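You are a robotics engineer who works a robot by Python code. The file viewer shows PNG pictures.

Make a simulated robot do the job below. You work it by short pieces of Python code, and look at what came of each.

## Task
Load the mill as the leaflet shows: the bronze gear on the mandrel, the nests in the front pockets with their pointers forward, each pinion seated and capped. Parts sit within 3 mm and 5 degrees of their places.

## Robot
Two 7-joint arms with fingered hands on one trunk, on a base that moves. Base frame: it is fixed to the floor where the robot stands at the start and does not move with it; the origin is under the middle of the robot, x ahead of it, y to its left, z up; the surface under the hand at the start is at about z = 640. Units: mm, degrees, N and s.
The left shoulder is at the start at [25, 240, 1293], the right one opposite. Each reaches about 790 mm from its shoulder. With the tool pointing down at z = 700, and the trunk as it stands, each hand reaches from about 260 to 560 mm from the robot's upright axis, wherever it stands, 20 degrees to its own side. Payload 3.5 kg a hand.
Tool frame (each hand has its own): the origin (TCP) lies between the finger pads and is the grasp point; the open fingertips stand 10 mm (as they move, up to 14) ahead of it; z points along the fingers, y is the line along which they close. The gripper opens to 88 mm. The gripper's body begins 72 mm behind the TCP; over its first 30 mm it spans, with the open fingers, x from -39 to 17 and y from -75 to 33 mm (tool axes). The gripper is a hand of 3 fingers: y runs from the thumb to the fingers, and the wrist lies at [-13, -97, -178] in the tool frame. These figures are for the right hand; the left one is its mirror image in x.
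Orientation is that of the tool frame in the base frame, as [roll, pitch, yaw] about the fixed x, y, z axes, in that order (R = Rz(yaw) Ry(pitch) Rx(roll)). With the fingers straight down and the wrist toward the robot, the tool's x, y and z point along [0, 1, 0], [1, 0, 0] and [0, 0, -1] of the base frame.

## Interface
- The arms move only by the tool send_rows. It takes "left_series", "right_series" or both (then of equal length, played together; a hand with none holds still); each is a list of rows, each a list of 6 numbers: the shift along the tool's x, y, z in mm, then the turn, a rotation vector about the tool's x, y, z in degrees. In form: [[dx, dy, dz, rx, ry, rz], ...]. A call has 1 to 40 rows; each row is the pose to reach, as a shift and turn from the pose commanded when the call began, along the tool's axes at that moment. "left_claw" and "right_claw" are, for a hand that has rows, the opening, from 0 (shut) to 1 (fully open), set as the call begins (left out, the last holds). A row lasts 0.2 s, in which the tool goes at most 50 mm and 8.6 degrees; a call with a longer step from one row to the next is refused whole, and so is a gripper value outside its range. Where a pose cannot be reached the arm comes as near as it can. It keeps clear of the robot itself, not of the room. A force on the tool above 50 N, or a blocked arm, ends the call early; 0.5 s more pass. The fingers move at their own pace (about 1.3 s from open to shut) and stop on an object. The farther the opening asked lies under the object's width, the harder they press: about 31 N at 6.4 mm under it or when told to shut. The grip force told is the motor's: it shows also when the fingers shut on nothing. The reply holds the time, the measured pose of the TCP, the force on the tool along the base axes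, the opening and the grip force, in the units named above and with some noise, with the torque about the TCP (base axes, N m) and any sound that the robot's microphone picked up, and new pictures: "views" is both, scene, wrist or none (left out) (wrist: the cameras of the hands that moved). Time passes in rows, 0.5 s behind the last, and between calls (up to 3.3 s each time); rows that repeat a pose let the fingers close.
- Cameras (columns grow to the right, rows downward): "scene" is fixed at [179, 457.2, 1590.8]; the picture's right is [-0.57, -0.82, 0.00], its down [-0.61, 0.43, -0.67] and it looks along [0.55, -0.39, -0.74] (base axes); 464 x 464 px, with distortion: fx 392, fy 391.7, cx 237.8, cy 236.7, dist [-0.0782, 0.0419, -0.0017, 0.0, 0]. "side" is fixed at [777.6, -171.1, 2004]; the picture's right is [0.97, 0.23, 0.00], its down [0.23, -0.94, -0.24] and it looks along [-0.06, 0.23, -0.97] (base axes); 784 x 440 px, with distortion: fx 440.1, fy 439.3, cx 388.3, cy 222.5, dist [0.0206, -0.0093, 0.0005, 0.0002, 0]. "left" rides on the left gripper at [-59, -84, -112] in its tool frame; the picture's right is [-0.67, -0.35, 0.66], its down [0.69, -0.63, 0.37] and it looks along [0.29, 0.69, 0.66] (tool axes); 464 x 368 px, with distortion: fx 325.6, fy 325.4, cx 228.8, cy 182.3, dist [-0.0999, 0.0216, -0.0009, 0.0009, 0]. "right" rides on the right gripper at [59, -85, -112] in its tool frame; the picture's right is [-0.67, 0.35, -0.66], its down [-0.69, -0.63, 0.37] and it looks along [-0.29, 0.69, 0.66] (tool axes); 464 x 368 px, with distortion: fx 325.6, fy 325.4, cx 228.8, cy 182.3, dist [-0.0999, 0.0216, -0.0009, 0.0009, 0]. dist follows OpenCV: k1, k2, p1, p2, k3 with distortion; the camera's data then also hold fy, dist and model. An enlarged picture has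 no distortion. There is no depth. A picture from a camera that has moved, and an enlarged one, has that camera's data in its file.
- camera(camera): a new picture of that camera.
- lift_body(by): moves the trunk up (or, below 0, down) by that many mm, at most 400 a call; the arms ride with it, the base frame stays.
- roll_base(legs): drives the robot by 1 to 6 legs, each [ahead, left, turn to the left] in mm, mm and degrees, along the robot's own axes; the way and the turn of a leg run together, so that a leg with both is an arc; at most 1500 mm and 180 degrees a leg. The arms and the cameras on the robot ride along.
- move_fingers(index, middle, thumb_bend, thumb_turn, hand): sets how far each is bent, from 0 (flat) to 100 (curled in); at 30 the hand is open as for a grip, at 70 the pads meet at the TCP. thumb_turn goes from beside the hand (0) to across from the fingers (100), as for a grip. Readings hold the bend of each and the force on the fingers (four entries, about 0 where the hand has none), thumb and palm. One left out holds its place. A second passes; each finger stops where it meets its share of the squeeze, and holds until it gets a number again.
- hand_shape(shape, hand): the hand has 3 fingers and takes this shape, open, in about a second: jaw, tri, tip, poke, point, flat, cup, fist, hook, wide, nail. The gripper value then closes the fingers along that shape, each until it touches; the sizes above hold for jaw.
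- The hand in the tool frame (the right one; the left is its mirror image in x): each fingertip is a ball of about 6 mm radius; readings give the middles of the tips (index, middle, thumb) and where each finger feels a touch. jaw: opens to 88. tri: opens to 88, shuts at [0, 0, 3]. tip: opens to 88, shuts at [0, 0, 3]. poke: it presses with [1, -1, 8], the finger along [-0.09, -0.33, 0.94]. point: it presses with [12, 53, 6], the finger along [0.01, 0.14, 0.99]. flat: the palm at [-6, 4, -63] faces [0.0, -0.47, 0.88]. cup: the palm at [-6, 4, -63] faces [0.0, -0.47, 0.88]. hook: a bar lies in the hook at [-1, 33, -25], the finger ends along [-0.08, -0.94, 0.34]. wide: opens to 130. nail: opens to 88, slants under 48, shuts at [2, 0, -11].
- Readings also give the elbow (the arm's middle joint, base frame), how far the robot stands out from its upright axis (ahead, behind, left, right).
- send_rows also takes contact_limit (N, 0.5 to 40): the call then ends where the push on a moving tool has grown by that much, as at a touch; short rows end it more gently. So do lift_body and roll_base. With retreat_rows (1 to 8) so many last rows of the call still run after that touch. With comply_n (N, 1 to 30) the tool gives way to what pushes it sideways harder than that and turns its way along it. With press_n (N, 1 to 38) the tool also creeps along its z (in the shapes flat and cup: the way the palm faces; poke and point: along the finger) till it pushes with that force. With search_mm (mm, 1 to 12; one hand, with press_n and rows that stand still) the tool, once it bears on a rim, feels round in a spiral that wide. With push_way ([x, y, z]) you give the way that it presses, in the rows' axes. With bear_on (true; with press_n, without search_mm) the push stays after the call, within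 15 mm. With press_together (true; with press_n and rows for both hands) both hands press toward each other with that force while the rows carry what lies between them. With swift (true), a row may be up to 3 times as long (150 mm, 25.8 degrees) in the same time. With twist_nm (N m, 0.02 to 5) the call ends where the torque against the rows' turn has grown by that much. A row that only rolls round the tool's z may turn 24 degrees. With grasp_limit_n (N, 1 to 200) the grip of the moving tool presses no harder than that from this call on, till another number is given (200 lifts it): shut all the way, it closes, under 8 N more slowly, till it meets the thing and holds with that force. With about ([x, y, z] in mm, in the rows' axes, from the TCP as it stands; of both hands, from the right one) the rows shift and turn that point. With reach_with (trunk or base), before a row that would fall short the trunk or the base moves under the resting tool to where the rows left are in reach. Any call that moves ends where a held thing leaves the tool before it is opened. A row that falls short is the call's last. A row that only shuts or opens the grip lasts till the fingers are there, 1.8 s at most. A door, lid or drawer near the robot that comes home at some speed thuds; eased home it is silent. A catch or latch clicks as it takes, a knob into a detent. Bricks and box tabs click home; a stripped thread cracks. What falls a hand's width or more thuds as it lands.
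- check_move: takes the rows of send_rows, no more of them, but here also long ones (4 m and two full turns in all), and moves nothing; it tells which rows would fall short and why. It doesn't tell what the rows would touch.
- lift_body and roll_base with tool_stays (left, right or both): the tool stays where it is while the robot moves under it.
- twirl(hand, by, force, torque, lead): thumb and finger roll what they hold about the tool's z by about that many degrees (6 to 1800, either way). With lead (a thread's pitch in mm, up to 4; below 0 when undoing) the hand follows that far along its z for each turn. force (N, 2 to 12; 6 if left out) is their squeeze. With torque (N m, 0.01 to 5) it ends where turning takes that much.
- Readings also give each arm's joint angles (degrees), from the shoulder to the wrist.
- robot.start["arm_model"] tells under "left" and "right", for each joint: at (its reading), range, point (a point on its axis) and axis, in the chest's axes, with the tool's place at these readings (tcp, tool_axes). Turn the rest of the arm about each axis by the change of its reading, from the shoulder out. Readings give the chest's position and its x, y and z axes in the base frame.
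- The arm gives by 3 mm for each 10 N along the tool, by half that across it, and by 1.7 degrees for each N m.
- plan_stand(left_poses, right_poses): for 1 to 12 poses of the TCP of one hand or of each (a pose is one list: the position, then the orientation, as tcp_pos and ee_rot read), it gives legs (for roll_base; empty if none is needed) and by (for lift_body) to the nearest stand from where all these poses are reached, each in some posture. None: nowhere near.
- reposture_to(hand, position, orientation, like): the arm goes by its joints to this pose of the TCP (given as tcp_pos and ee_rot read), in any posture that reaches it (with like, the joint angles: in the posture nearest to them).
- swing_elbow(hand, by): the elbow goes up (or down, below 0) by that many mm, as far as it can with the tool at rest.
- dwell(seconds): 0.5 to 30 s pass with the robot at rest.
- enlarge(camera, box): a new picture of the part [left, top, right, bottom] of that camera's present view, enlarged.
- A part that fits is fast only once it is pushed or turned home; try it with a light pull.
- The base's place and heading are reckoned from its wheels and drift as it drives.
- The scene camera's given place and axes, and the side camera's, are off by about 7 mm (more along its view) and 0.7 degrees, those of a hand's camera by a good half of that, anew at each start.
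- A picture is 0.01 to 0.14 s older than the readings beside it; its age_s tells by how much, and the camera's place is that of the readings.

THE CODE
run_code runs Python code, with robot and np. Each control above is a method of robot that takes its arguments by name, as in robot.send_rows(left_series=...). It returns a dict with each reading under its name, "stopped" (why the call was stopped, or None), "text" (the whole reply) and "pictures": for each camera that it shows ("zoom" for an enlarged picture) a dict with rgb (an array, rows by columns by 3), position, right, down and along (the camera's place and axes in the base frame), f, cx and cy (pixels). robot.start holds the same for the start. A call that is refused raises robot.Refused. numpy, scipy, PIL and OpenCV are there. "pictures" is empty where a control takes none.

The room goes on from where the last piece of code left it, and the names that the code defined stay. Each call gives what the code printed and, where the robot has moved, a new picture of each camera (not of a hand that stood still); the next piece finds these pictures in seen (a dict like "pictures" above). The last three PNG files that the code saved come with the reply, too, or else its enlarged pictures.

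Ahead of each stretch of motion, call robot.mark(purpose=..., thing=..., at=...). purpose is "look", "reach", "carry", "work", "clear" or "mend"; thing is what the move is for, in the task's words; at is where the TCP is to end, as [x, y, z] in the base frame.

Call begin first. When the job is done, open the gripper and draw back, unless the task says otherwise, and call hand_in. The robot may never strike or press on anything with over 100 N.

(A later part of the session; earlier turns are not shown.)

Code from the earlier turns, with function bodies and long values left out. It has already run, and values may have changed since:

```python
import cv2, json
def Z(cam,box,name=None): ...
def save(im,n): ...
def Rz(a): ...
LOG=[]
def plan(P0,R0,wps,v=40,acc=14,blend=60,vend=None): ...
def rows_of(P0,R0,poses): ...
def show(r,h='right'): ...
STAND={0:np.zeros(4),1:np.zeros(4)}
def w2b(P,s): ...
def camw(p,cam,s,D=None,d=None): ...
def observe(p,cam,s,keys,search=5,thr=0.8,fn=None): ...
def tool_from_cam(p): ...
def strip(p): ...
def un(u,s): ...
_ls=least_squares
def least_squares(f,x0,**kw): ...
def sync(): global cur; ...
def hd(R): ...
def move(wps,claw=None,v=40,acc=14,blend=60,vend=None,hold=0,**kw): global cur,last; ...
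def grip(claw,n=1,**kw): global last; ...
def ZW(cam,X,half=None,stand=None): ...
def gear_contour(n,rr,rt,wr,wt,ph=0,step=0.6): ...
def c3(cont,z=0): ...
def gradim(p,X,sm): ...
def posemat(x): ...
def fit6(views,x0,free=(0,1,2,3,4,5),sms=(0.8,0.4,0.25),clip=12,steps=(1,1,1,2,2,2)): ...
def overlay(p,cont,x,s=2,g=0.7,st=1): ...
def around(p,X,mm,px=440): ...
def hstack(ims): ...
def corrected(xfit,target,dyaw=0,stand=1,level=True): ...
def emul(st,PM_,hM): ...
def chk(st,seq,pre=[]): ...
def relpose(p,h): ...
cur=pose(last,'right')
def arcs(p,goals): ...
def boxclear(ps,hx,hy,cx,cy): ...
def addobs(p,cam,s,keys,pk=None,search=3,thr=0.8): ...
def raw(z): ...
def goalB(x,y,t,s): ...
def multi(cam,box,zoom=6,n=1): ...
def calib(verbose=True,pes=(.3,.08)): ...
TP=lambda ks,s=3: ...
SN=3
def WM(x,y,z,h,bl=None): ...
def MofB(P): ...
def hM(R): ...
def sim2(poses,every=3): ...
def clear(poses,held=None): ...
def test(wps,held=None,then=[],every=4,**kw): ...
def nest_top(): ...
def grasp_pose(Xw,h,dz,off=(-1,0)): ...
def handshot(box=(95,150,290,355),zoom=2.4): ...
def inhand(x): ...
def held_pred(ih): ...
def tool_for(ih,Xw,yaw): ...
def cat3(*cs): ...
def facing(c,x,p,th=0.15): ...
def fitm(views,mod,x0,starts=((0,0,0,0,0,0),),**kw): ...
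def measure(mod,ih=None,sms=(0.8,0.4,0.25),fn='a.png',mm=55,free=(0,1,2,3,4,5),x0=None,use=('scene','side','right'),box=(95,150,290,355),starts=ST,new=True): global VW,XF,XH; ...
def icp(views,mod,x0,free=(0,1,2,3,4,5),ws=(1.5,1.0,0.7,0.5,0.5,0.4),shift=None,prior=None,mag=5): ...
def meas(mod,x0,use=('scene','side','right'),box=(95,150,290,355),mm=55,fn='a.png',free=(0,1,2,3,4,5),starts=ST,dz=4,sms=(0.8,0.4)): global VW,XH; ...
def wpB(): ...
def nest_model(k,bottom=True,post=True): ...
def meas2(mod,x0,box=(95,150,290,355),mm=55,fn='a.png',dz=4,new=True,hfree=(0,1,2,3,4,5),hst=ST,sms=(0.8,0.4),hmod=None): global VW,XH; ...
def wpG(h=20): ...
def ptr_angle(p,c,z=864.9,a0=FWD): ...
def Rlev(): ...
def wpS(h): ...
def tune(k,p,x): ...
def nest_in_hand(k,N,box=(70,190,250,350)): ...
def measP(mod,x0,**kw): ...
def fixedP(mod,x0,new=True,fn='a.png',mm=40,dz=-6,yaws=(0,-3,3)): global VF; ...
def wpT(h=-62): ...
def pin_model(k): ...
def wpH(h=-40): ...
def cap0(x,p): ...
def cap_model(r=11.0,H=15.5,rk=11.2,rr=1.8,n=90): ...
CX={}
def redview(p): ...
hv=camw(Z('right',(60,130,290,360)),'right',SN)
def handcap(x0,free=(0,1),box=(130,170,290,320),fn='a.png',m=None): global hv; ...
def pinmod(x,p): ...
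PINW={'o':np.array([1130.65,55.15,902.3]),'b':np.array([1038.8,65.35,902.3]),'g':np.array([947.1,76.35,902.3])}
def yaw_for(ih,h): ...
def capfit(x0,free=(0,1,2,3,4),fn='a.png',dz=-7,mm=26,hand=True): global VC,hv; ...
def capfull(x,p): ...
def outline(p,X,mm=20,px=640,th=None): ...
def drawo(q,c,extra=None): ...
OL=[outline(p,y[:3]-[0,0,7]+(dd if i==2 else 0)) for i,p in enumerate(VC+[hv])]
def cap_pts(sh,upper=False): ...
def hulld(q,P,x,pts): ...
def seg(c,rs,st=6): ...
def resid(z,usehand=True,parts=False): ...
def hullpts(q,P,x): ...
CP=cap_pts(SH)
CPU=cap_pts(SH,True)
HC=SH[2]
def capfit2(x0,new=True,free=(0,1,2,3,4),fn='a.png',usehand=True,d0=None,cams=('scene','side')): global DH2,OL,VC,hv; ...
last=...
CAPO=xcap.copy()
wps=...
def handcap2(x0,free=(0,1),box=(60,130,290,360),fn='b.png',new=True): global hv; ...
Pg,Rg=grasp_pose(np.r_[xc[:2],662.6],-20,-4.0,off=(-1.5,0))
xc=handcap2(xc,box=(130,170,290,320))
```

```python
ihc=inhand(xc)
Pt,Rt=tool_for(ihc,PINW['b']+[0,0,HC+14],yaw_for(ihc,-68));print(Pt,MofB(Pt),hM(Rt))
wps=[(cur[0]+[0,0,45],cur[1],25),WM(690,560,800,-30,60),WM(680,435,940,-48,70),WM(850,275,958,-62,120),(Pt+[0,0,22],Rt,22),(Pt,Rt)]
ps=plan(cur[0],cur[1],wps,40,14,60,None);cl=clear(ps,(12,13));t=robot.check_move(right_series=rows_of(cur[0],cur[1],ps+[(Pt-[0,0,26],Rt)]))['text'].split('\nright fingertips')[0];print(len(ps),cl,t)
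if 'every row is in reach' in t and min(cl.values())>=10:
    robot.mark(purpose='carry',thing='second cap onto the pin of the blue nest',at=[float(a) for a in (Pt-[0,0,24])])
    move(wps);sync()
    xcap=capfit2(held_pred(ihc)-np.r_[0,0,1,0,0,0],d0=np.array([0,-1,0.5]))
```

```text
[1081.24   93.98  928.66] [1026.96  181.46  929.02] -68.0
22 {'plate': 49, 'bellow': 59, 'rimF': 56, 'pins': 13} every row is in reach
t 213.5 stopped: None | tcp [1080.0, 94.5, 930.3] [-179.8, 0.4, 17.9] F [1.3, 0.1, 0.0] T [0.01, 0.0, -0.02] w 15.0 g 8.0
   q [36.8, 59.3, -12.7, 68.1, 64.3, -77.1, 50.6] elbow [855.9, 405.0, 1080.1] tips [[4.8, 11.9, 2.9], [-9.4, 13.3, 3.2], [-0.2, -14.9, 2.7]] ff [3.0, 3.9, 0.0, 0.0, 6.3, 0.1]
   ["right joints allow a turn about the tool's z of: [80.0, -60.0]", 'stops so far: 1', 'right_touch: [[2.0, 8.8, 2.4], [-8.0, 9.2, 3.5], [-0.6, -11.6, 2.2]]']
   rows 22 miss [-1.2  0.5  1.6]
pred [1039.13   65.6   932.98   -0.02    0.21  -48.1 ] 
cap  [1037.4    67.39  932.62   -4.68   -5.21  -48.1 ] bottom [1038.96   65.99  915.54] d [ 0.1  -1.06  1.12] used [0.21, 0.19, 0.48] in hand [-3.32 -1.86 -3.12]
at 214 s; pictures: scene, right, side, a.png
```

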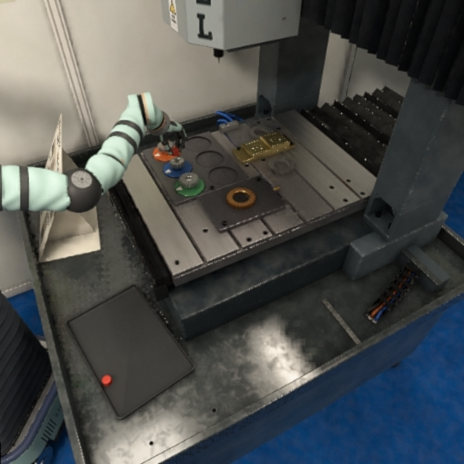

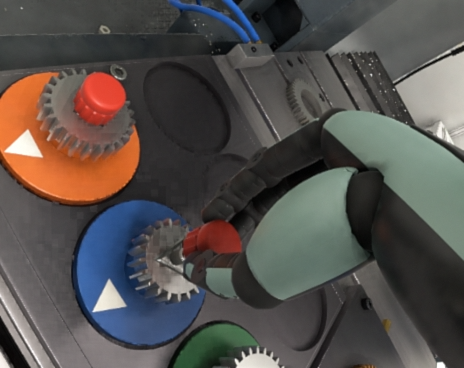

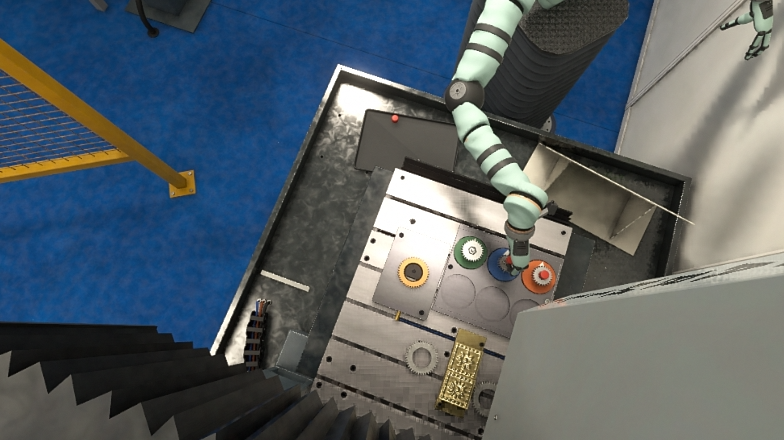

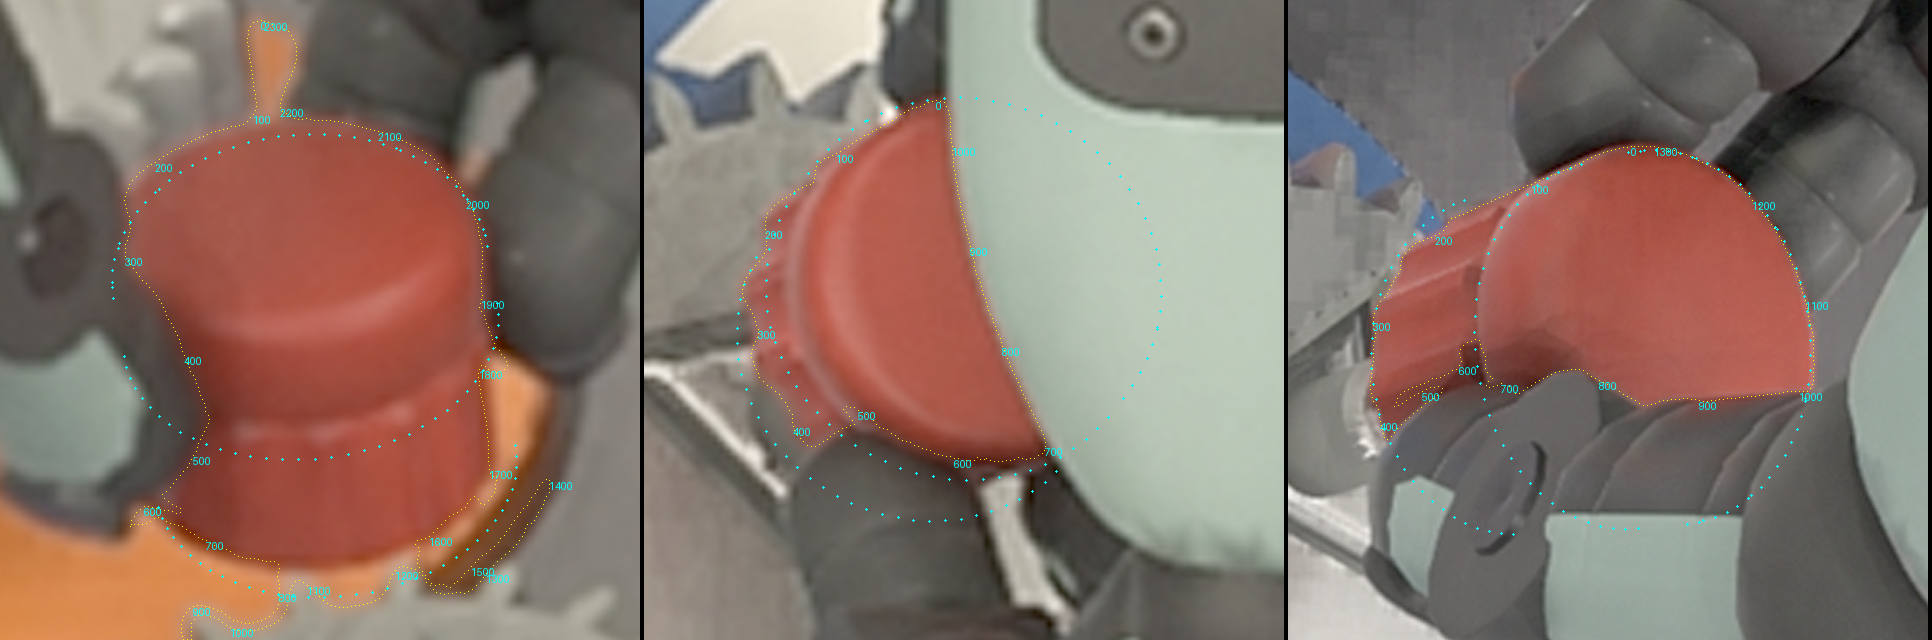

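```python
def outline(p,X,mm=20,px=640):
    q=around(p,X,mm,px);im=cv2.GaussianBlur(q['rgb'].astype(np.float32),(0,0),1.5);R,G,B=im[...,0],im[...,1],im[...,2]
    d=(R-G)-1.7*np.maximum(G-B-0.12*(R-G)-3,0)
    loc=cv2.dilate(d,np.ones((21,21)));lo=cv2.erode(d,np.ones((21,21)))
    mask=((d>0.5*(loc+np.maximum(lo,-8)))&(d>14))|(d>55)
    mask=cv2.morphologyEx(mask.astype(np.uint8),cv2.MORPH_CLOSE,cv2.getStructuringElement(cv2.MORPH_ELLIPSE,(21,21)))
    mask=cv2.morphologyEx(mask,cv2.MORPH_OPEN,cv2.getStructuringElement(cv2.MORPH_ELLIPSE,(13,13)))
    n,lab=cv2.connectedComponents(mask);k=lab[px//2-40,px//2] or np.bincount(lab[lab>0]).argmax()
    c=max(cv2.findContours((lab==k).astype(np.uint8),cv2.RETR_EXTERNAL,cv2.CHAIN_APPROX_NONE)[0],key=len)[:,0].astype(float)
    return q,c
xcap=capfit2(np.r_[1038.0,67.2,934,0,0,0],new=False,d0=np.array([0,-1,0.5]))
```

```text
pred [1038.    67.2  934.     0.     0.     0. ] 
cap  [1037.     66.71  933.17    2.14   -6.23    0.  ] bottom [1038.87   67.35  916.08] d [ 0.3  -0.92  1.17] used [0.19, 0.23, 0.52] in hand [-3.88 -1.31 -3.67]
at 214 s; pictures: a.png
```

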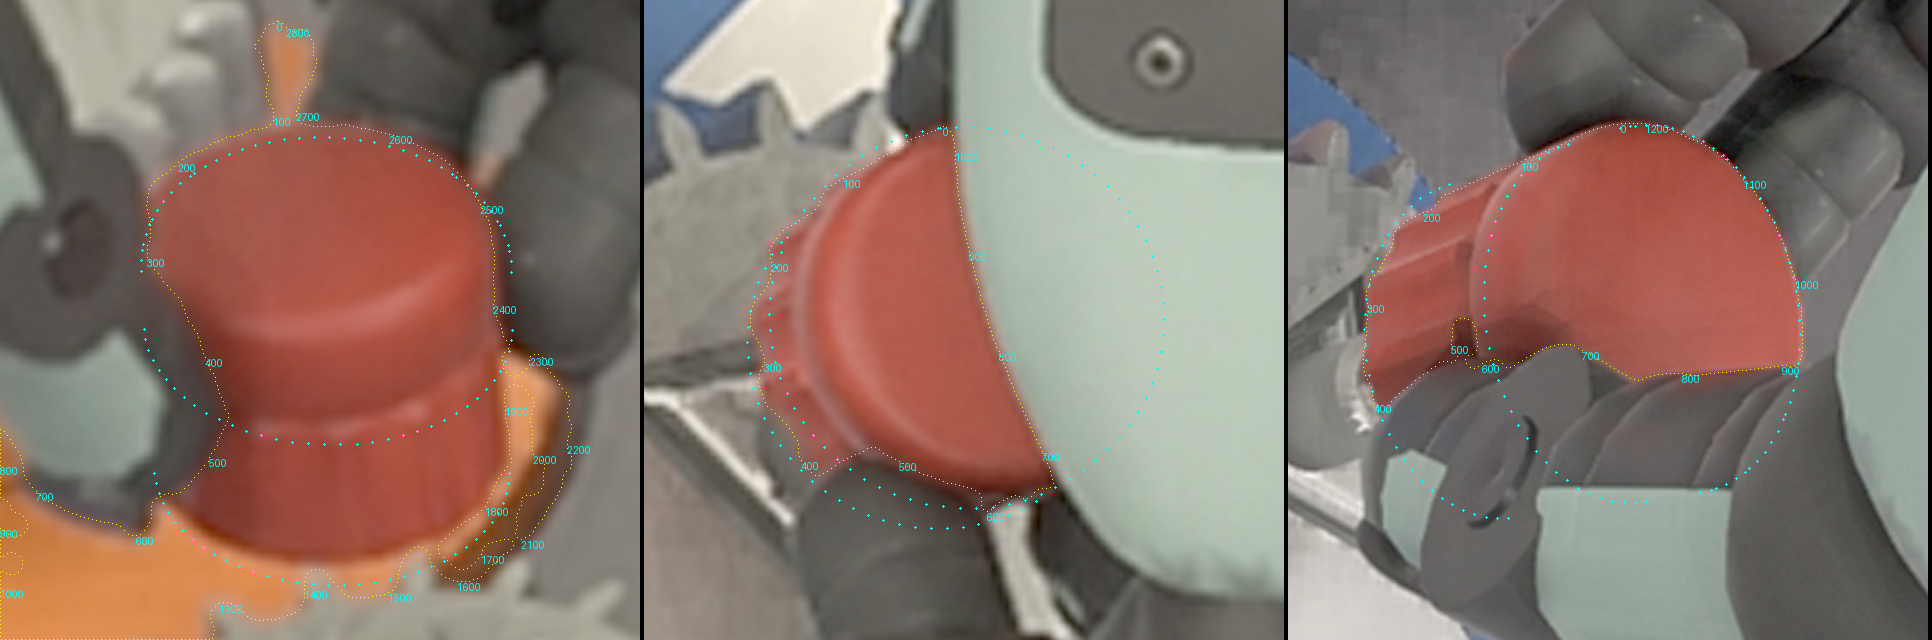

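```python
q=OL[0][0]['rgb']
for u in ((100,580),(520,430),(285,60),(330,220),(330,500),(250,480),(420,380),(330,320)): print(u,q[u[1],u[0]])
def outline(p,X,mm=20,px=640):
    q=around(p,X,mm,px);im=cv2.GaussianBlur(q['rgb'].astype(np.float32),(0,0),1.5);R,G,B=im[...,0],im[...,1],im[...,2]
    org=cv2.dilate((((G-B)>0.27*(R-B))&(R-B>45)&(G>48)).astype(np.uint8),np.ones((1,1)))>0
    d=(R-0.5*(G+B))*(~org)
    loc=cv2.dilate(d,np.ones((21,21)));lo=cv2.erode(d,np.ones((21,21)))
    mask=((d>0.5*(loc+np.maximum(lo,-8)))&(d>14))|(d>55)
    mask=cv2.morphologyEx(mask.astype(np.uint8),cv2.MORPH_OPEN,cv2.getStructuringElement(cv2.MORPH_ELLIPSE,(15,15)))
    mask=cv2.morphologyEx(mask,cv2.MORPH_CLOSE,cv2.getStructuringElement(cv2.MORPH_ELLIPSE,(21,21)))
    n,lab=cv2.connectedComponents(mask);k=lab[px//2-40,px//2] or np.bincount(lab[lab>0]).argmax()
    c=max(cv2.findContours((lab==k).astype(np.uint8),cv2.RETR_EXTERNAL,cv2.CHAIN_APPROX_NONE)[0],key=len)[:,0].astype(float)
    return q,c
xcap=capfit2(np.r_[1038.0,67.2,934,0,0,0],new=False,d0=np.array([0,-1,0.5]))
```

```text
(100, 580) [198  94  38]
(520, 430) [203 104  54]
(285, 60) [171  84  42]
(330, 220) [127  42  31]
(330, 500) [116  32  23]
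(250, 480) [89 23 16]
(420, 380) [109  32  22]
(330, 320) [158  58  46]
pred [1038.    67.2  934.     0.     0.     0. ] 
cap  [1038.32   67.22  934.26    0.75   -1.38    0.  ] bottom [1038.73   67.45  917.06] d [-0.32 -1.14  0.08] used [0.75, 0.36, 0.61] in hand [-2.48 -1.45 -4.76]
at 214 s; pictures: a.png
```

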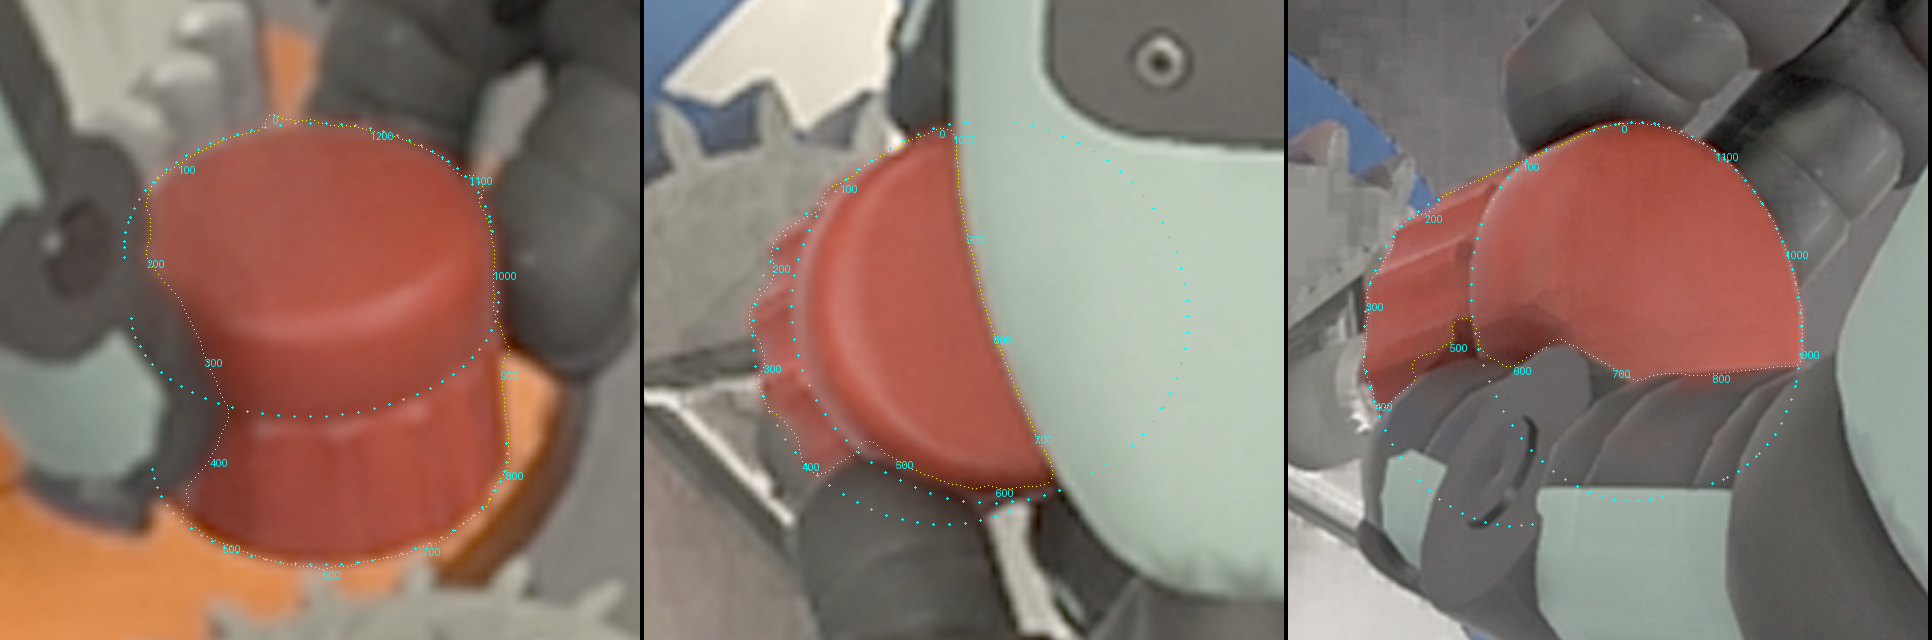

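```python
DH=DH2.copy()
P1,R1=corrected(xcap,PINW['b']+[0,0,HC+3.5],dyaw=0,stand=SN)
move([(P1,R1)],v=4.5,acc=4.5,contact_limit=4);sync();print(cur[0]-P1)
xcap=capfit2(np.r_[PINW['b']+[0,0,HC+3.5]+Rz(STAND[SN][3])@(cur[0]-P1),0,0,0])
```

```text
t 214.8 stopped: None | tcp [1080.6, 92.0, 917.5] [179.8, 1.6, 18.0] F [0.8, 0.3, 0.2] T [0.01, 0.02, 0.01] w 13.8 g 7.0
   q [36.8, 58.4, -13.6, 67.0, 62.1, -75.4, 49.9] elbow [861.4, 407.4, 1080.3] tips [[4.8, 11.9, 2.9], [-10.2, 11.1, 3.6], [0.1, -13.1, 2.4]] ff [2.5, 3.9, 0.0, 0.0, 6.2, 0.0]
   ["right joints allow a turn about the tool's z of: [80.0, -60.0]", 'stops so far: 1', 'right_touch: [[3.6, 7.6, 3.0], [-7.7, 8.9, 2.7], [-0.8, -11.5, 1.9]]']
   rows 4 miss [-1.4 -0.3 -0.3]
[-0.33 -0.02  0.98]
pred [1038.47   65.34  923.99    0.      0.      0.  ] 
cap  [1037.55   66.26  923.33   -1.38   -1.38    0.  ] bottom [1037.96   65.85  906.14] d [ 0.24 -1.65  0.4 ] used [0.51, 0.29, 0.61] in hand [-3.08 -2.58 -4.11]
at 215 s; pictures: scene, right, side, a.png
```

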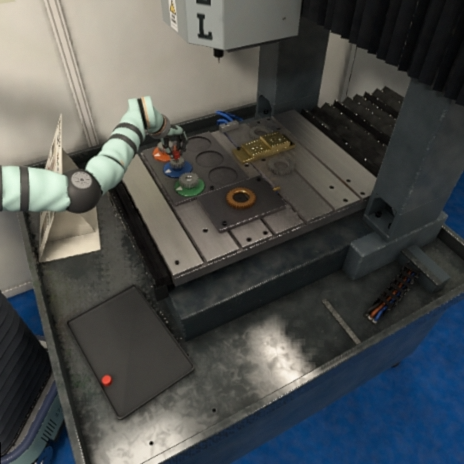

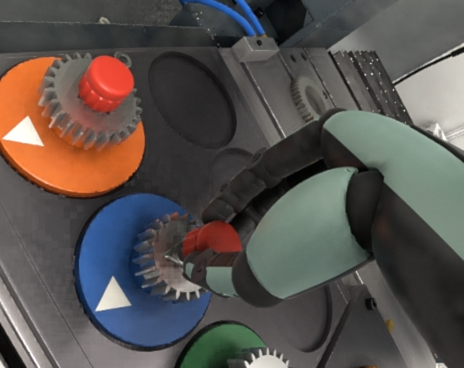

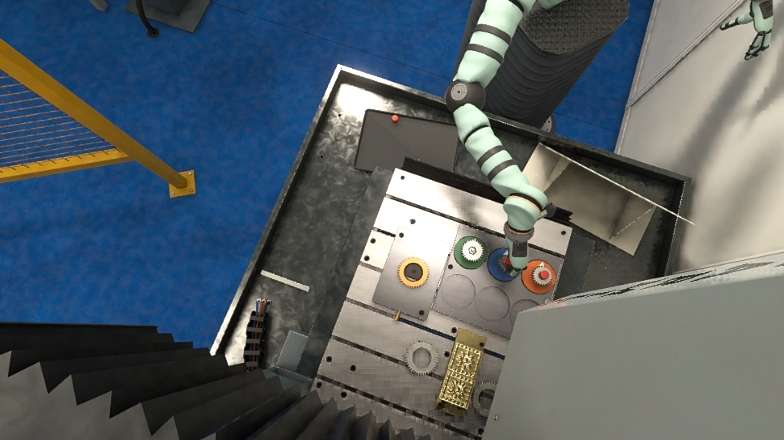

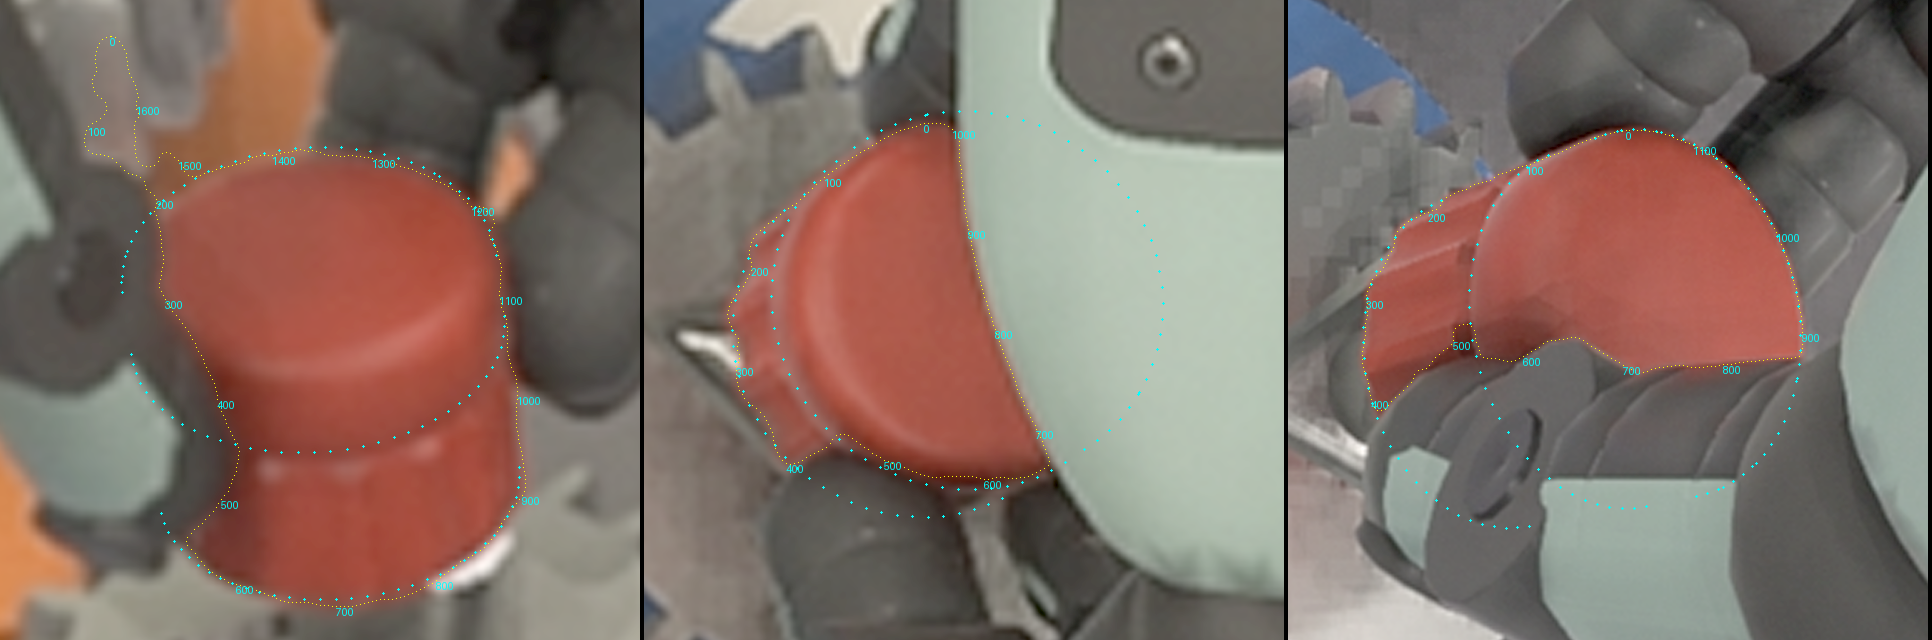

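```python
def seat_cap(xcap,pin,name):
    global last
    xb=xcap.copy();R=posemat(xb);xb[:3]=xb[:3]-R[:,2]*HC;xb[3:5]*=0.5
    P2,R2=corrected(xb,np.r_[pin[:2]+[-0.2,0.25],893.0],dyaw=0,stand=SN)
    robot.mark(purpose='work',thing='push the %s onto the pin'%name,at=[float(a) for a in P2])
    move([(P2+[0,0,11.5],R2,0.7),(P2-[0,0,1.5],R2)],v=2.2,acc=2.2,contact_limit=5);sync();e=cur[0]-P2;print('left',e)
    if e[2]<2.0:
        last=robot.send_rows(right_series=[[0,0,0,0,0,0]]*4,right_claw=0.0,grasp_limit_n=18,press_n=14,push_way=[float(a) for a in cur[1].T@np.array([0,0,-1.])]);LOG.append(last);show(last);sync();print('left',cur[0]-P2)
    return P2
P2=seat_cap(xcap,PINW['b'],'second cap')
xcap=capfit2(np.r_[PINW['b'][:2],910.4+max(0,(cur[0]-P2)[2]),0,0,0],usehand=False)
```

```text
t 217.1 stopped: None | tcp [1082.5, 92.3, 903.9] [-179.4, 2.2, 18.1] F [0.1, -0.4, 3.8] T [-0.02, -0.02, -0.01] w 12.8 g 6.9
   q [37.5, 57.1, -14.6, 64.7, 60.9, -74.5, 49.0] elbow [867.7, 407.4, 1073.3] tips [[5.5, 10.8, 2.9], [-10.2, 11.1, 3.6], [-1.7, -15.3, 2.0]] ff [2.4, 4.8, 0.0, 0.0, 5.7, 0.0]
   ["right joints allow a turn about the tool's z of: [70.0, -50.0]", 'stops so far: 1', 'right_touch: [[3.1, 8.2, 2.4], [-8.1, 8.1, 3.0], [-0.6, -12.7, 1.5]]']
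   rows 10 miss [ 0.   0.4 -0.2]
left [-0.34 -0.02 -0.18]
t 218.0 stopped: None | tcp [1082.5, 93.5, 901.3] [-179.6, 2.2, 18.2] F [-0.6, -0.5, 10.5] T [-0.01, 0.06, 0.01] w 12.8 g 18.3
   q [37.6, 56.7, -14.7, 64.0, 60.4, -73.7, 48.5] elbow [869.2, 407.0, 1075.5] tips [[7.1, 8.8, 2.2], [-11.3, 10.1, 3.2], [-1.3, -12.2, 1.7]] ff [6.6, 9.3, 0.0, 0.0, 15.5, 0.1]
   ["right joints allow a turn about the tool's z of: [70.0, -50.0]", 'heard: snap', 'stops so far: 1', 'right_mean force: [-0.65, -0.99, 8.8]', 'right_touch: [[3.5, 6.6, 1.4], [-8.6, 7.6, 2.7], [-1.8, -12.8, 1.8]]']
left [ 0.66  1.8  -3.2 ]
pred [1038.8    65.35  910.4     0.      0.      0.  ] 
cap  [1036.17   65.76  909.     -6.92   -8.32    0.  ] bottom [1038.66   63.69  892.1 ] d [-0.32 -1.14  0.08] used [0.22, 0.13] in hand [-6.51 -1.64 -5.97]
at 218 s; pictures: scene, right, side, a.png
```

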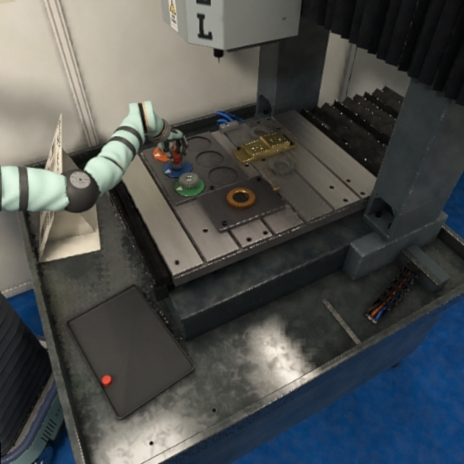

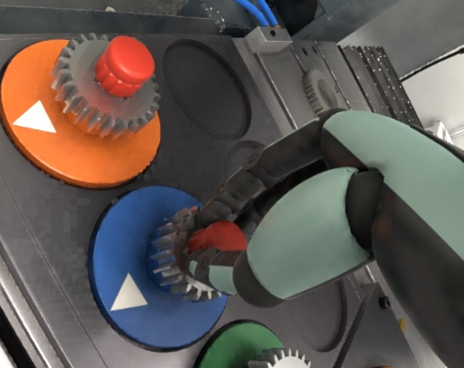

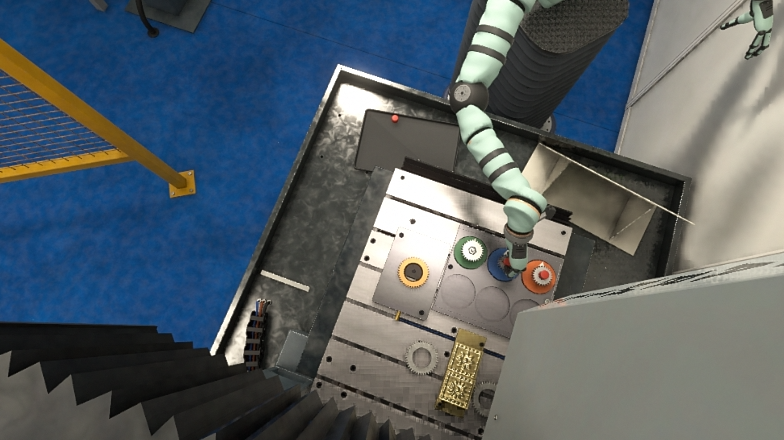

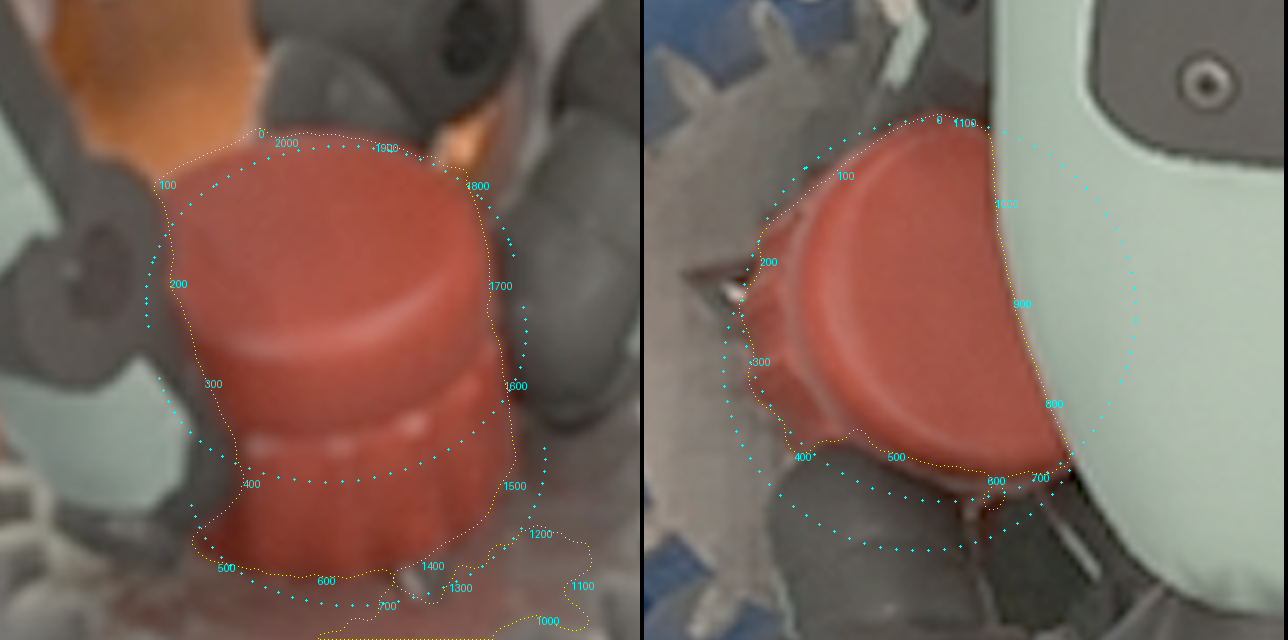

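```python
Pg,Rg=grasp_pose(np.r_[CX['c1'][:2]+[0.0,-1.3],662.6],0,-4.0,off=(-1.8,0));print(Pg,MofB(Pg))
wps=[(cur[0]+[0,0,58],cur[1],25),WM(820,275,962,-55,120),WM(630,435,940,-35,70),WM(585,555,800,-10,60),(Pg+[0,0,66],Rg,20),(Pg+[0,0,40],Rg)]
test(wps,then=[(Pg,Rg)],every=50)
```

```text
[666.16 520.86 658.24] [582.89 578.09 658.6 ]
rows 23 clear {'table': 47, 'plate': 32, 'pins': 15}
0 [1029.  181.  911.] -68 err 0.0 [ 38.  57. -14.  64.  61. -75.  49.] elb [ 794.  480. 1076.] wr [ 988.  268. 1090.]
22 [583. 578. 699.] 0 err 0.0 [ -30.   14.   62.   77.  111. -117.  -78.] elb [620. 806. 958.] wr [486. 565. 876.]
every row is in reach
at 218 s; pictures: scene, side
```

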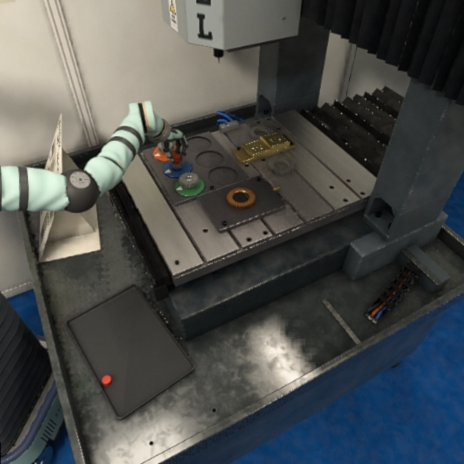

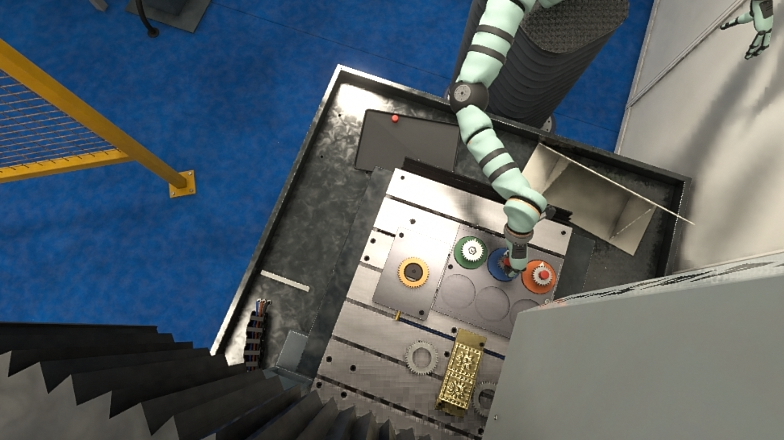

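```python
robot.mark(purpose='clear',thing='second cap',at=[float(a) for a in cur[0]+[0,0,58]])
grip(0.44);sync()
Pg,Rg=grasp_pose(np.r_[CX['c1'][:2]+[0.0,-1.3],662.6],-2,-4.0,off=(-1.8,0))
wps=[(cur[0]+[0,0,58],cur[1],25),WM(820,275,962,-55,120),WM(630,435,940,-35,70),WM(585,555,800,-10,60),(Pg+[0,0,68],Rg,20),(Pg+[0,0,42],Rg)]
robot.mark(purpose='reach',thing='third cap',at=[float(a) for a in Pg])
move(wps);sync()
xc=handcap2(np.r_[CX['c1'][:2],662.6,0,0,0]);handcap2(xc,free=(0,1,2),new=False)
CAPB=capfit2(np.r_[PINW['b'][:2],910.5,0,0,0],usehand=False)
```

```text
t 220.8 stopped: None | tcp [1084.0, 92.6, 904.5] [-179.5, 2.3, 18.2] F [-1.9, 0.2, 0.2] T [-0.03, 0.0, 0.0] w 38.2 g 0.2
   q [37.5, 56.9, -14.6, 64.6, 60.6, -74.3, 49.0] elbow [866.8, 409.7, 1071.3] tips [[4.6, 24.6, 3.6], [-10.3, 24.9, 2.9], [0.1, -25.6, 2.4]] ff [0.0, 0.0, 0.1, 0.0, 0.0, 0.0]
   ["right joints allow a turn about the tool's z of: [70.0, -50.0]", 'stops so far: 1', 'right_mean force: [0.22, 0.18, 0.86]']
t 226.3 stopped: None | tcp [663.1, 523.2, 692.6] [179.9, -0.4, 83.9] F [0.5, 0.3, 0.0] T [0.05, -0.03, 0.0] w 38.3 g 0.1
   q [-38.8, 20.6, 47.5, 75.4, 116.5, -98.9, -84.7] elbow [679.7, 751.9, 992.0] tips [[4.6, 24.6, 3.6], [-10.3, 24.9, 2.9], [0.1, -25.6, 2.4]] ff [0.0, 0.1, 0.0, 0.0, 0.0, 0.0]
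   ["right joints allow a turn about the tool's z of: [80.0, -360.0]", 'stops so far: 1']
   rows 23 miss [-3.1  2.3 -7.6]
hand [643.58 508.96 662.6    0.     0.     0.  ] used 0.93 in hand [-1.25  2.63 29.68]
hand [643.01 509.45 663.67   0.     0.     0.  ] used 0.9 in hand [-0.84  2.01 28.61]
pred [1038.8    65.35  910.5     0.      0.      0.  ] 
cap  [1039.88   66.53  905.66    1.07   -1.59    0.  ] bottom [1040.36   66.85  888.47] d [-0.32 -1.14  0.08] used [0.15, 0.91] in hand [-379.03  460.37 -214.54]
at 226 s; pictures: scene, right, side, b.png, a.png
```

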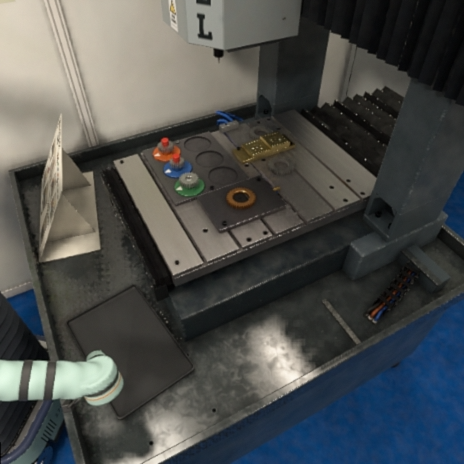

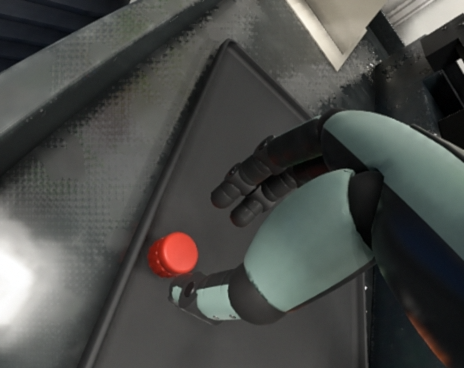

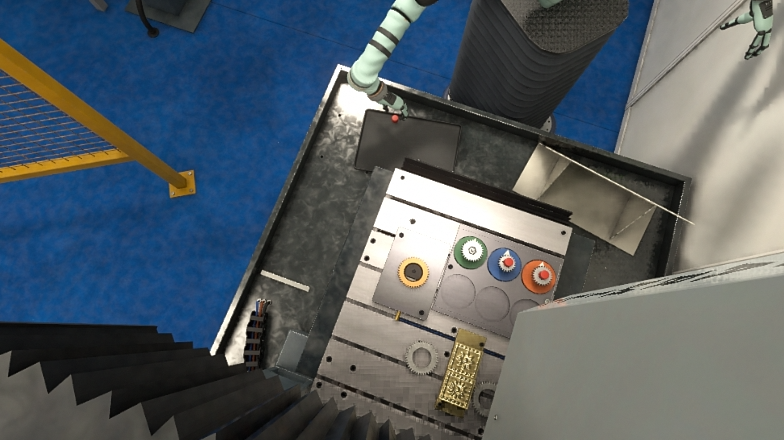

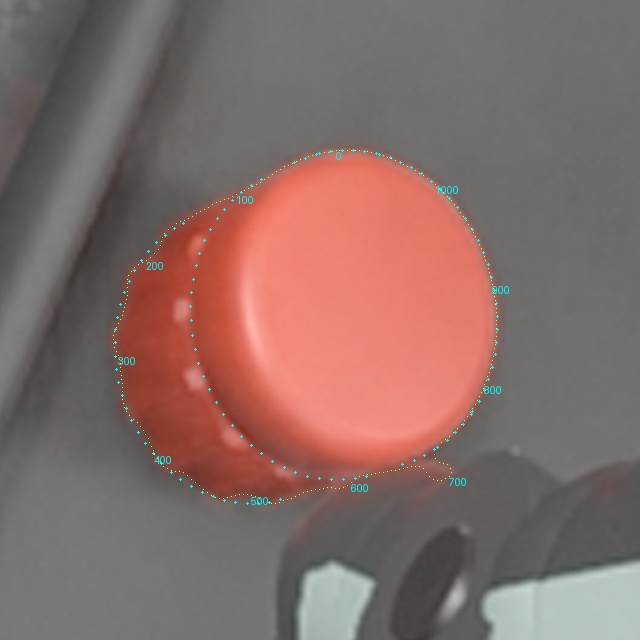

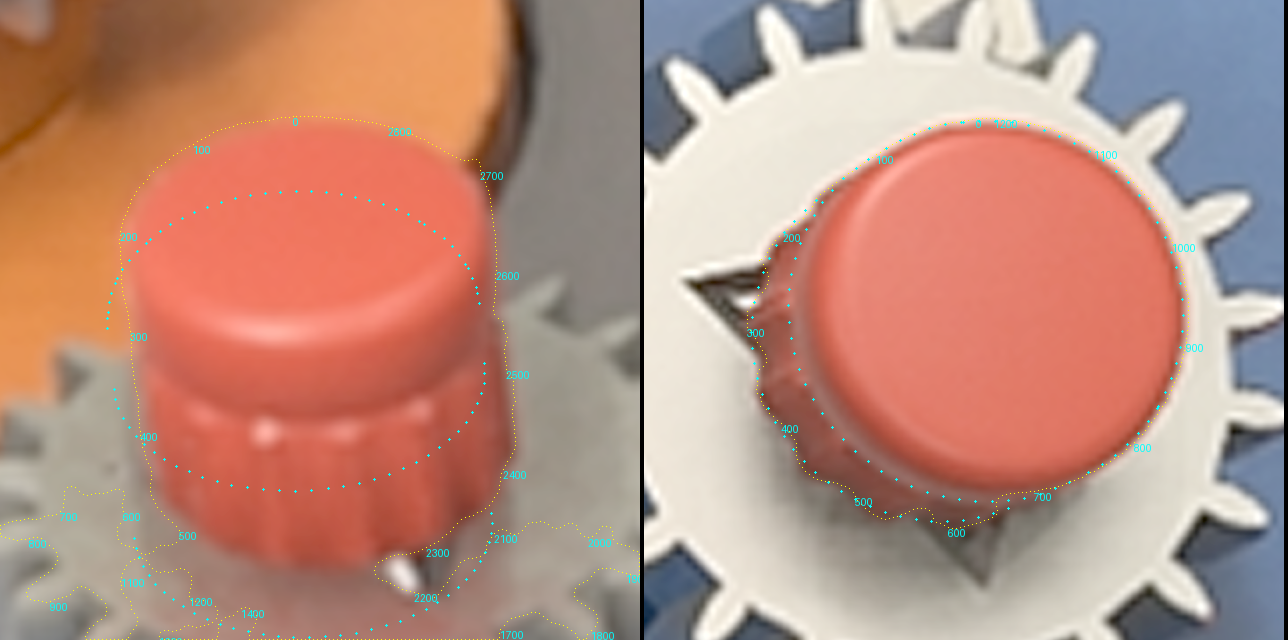

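```python
Pg,Rg=grasp_pose(np.r_[xc[:2]+[-0.1,0],662.6],-2,-4.0,off=(-1.8,0))
move([(Pg+[0,0,18],Rg,10),(Pg+[0,0,0.3],Rg)],v=12,acc=8,vend=3,contact_limit=8)
sync();print('settled miss',cur[0]-Pg)
xc=handcap2(xc,box=(130,170,290,320))
```

```text
t 228.2 stopped: None | tcp [664.9, 521.8, 659.6] [-179.9, 0.2, 83.9] F [0.3, 0.2, -0.3] T [0.05, 0.01, -0.03] w 38.3 g 0.1
   q [-34.6, 20.3, 47.4, 67.9, 113.0, -96.6, -90.8] elbow [692.8, 735.9, 977.5] tips [[4.6, 24.6, 3.6], [-10.3, 24.9, 2.9], [0.1, -25.6, 2.4]] ff [0.0, 0.0, 0.0, 0.0, 0.0, 0.1]
   ["right joints allow a turn about the tool's z of: [80.0, -360.0]", 'stops so far: 1']
   rows 6 miss [-1.4 -0.   1.1]
settled miss [-2.61 -0.01  1.71]
hand [642.43 509.53 662.6    0.     0.     0.  ] used 0.95 in hand [-1.1   1.48 -2.29]
at 228 s; pictures: scene, right, side, b.png
```

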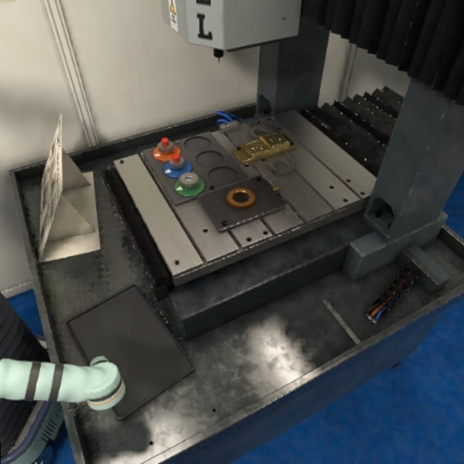

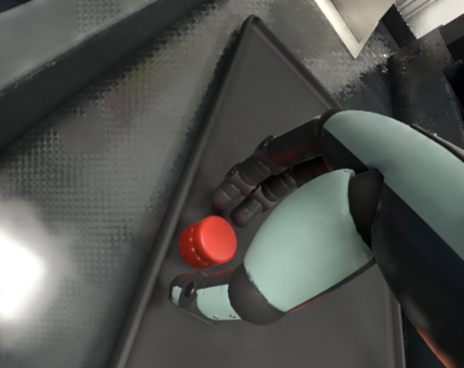

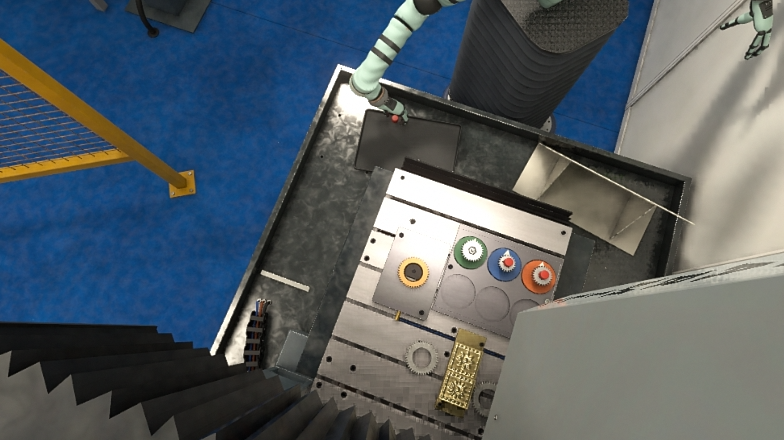

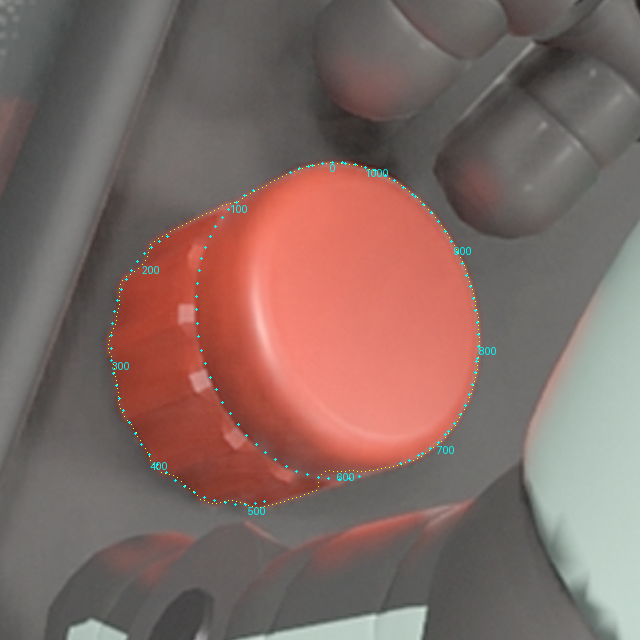

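```python
move([(cur[0]+[0,0,-2.0]+cur[1]@np.array([0.4,1.2,0]),cur[1])],claw=0.0,v=3,acc=3,hold=5,grasp_limit_n=7.5)
sync();xc=handcap2(xc,box=(130,170,290,320));x=handcap2(xc,new=False,free=(0,1,3,4))
```

```text
t 230.0 stopped: None | tcp [667.0, 521.6, 657.9] [-179.9, 0.2, 83.9] F [-0.7, -0.1, -0.1] T [0.02, 0.01, 0.0] w 13.9 g 5.3
   q [-34.4, 20.1, 47.3, 67.9, 112.6, -96.4, -90.9] elbow [695.7, 737.1, 977.0] tips [[5.0, 12.5, 4.0], [-8.8, 12.7, 3.9], [-0.1, -17.1, 2.1]] ff [3.1, 2.6, 0.0, 0.0, 5.2, 0.0]
   ["right joints allow a turn about the tool's z of: [80.0, -360.0]", 'stops so far: 1', 'right_mean force: [0.0, -0.15, 0.47]', 'right_touch: [[2.4, 8.2, 3.2], [-7.0, 8.1, 3.0], [-0.3, -12.4, 2.9]]']
   rows 7 miss [ 2.  -0.5 -0.1]
hand [643.82 510.15 662.6    0.     0.     0.  ] used 0.22 in hand [ 0.01 -0.91 -5.56]
hand [645.88 511.37 662.6   -8.09  18.42   0.  ] used 0.33 in hand [ 1.52  0.94 -5.56]
at 230 s; pictures: scene, right, side, b.png
```

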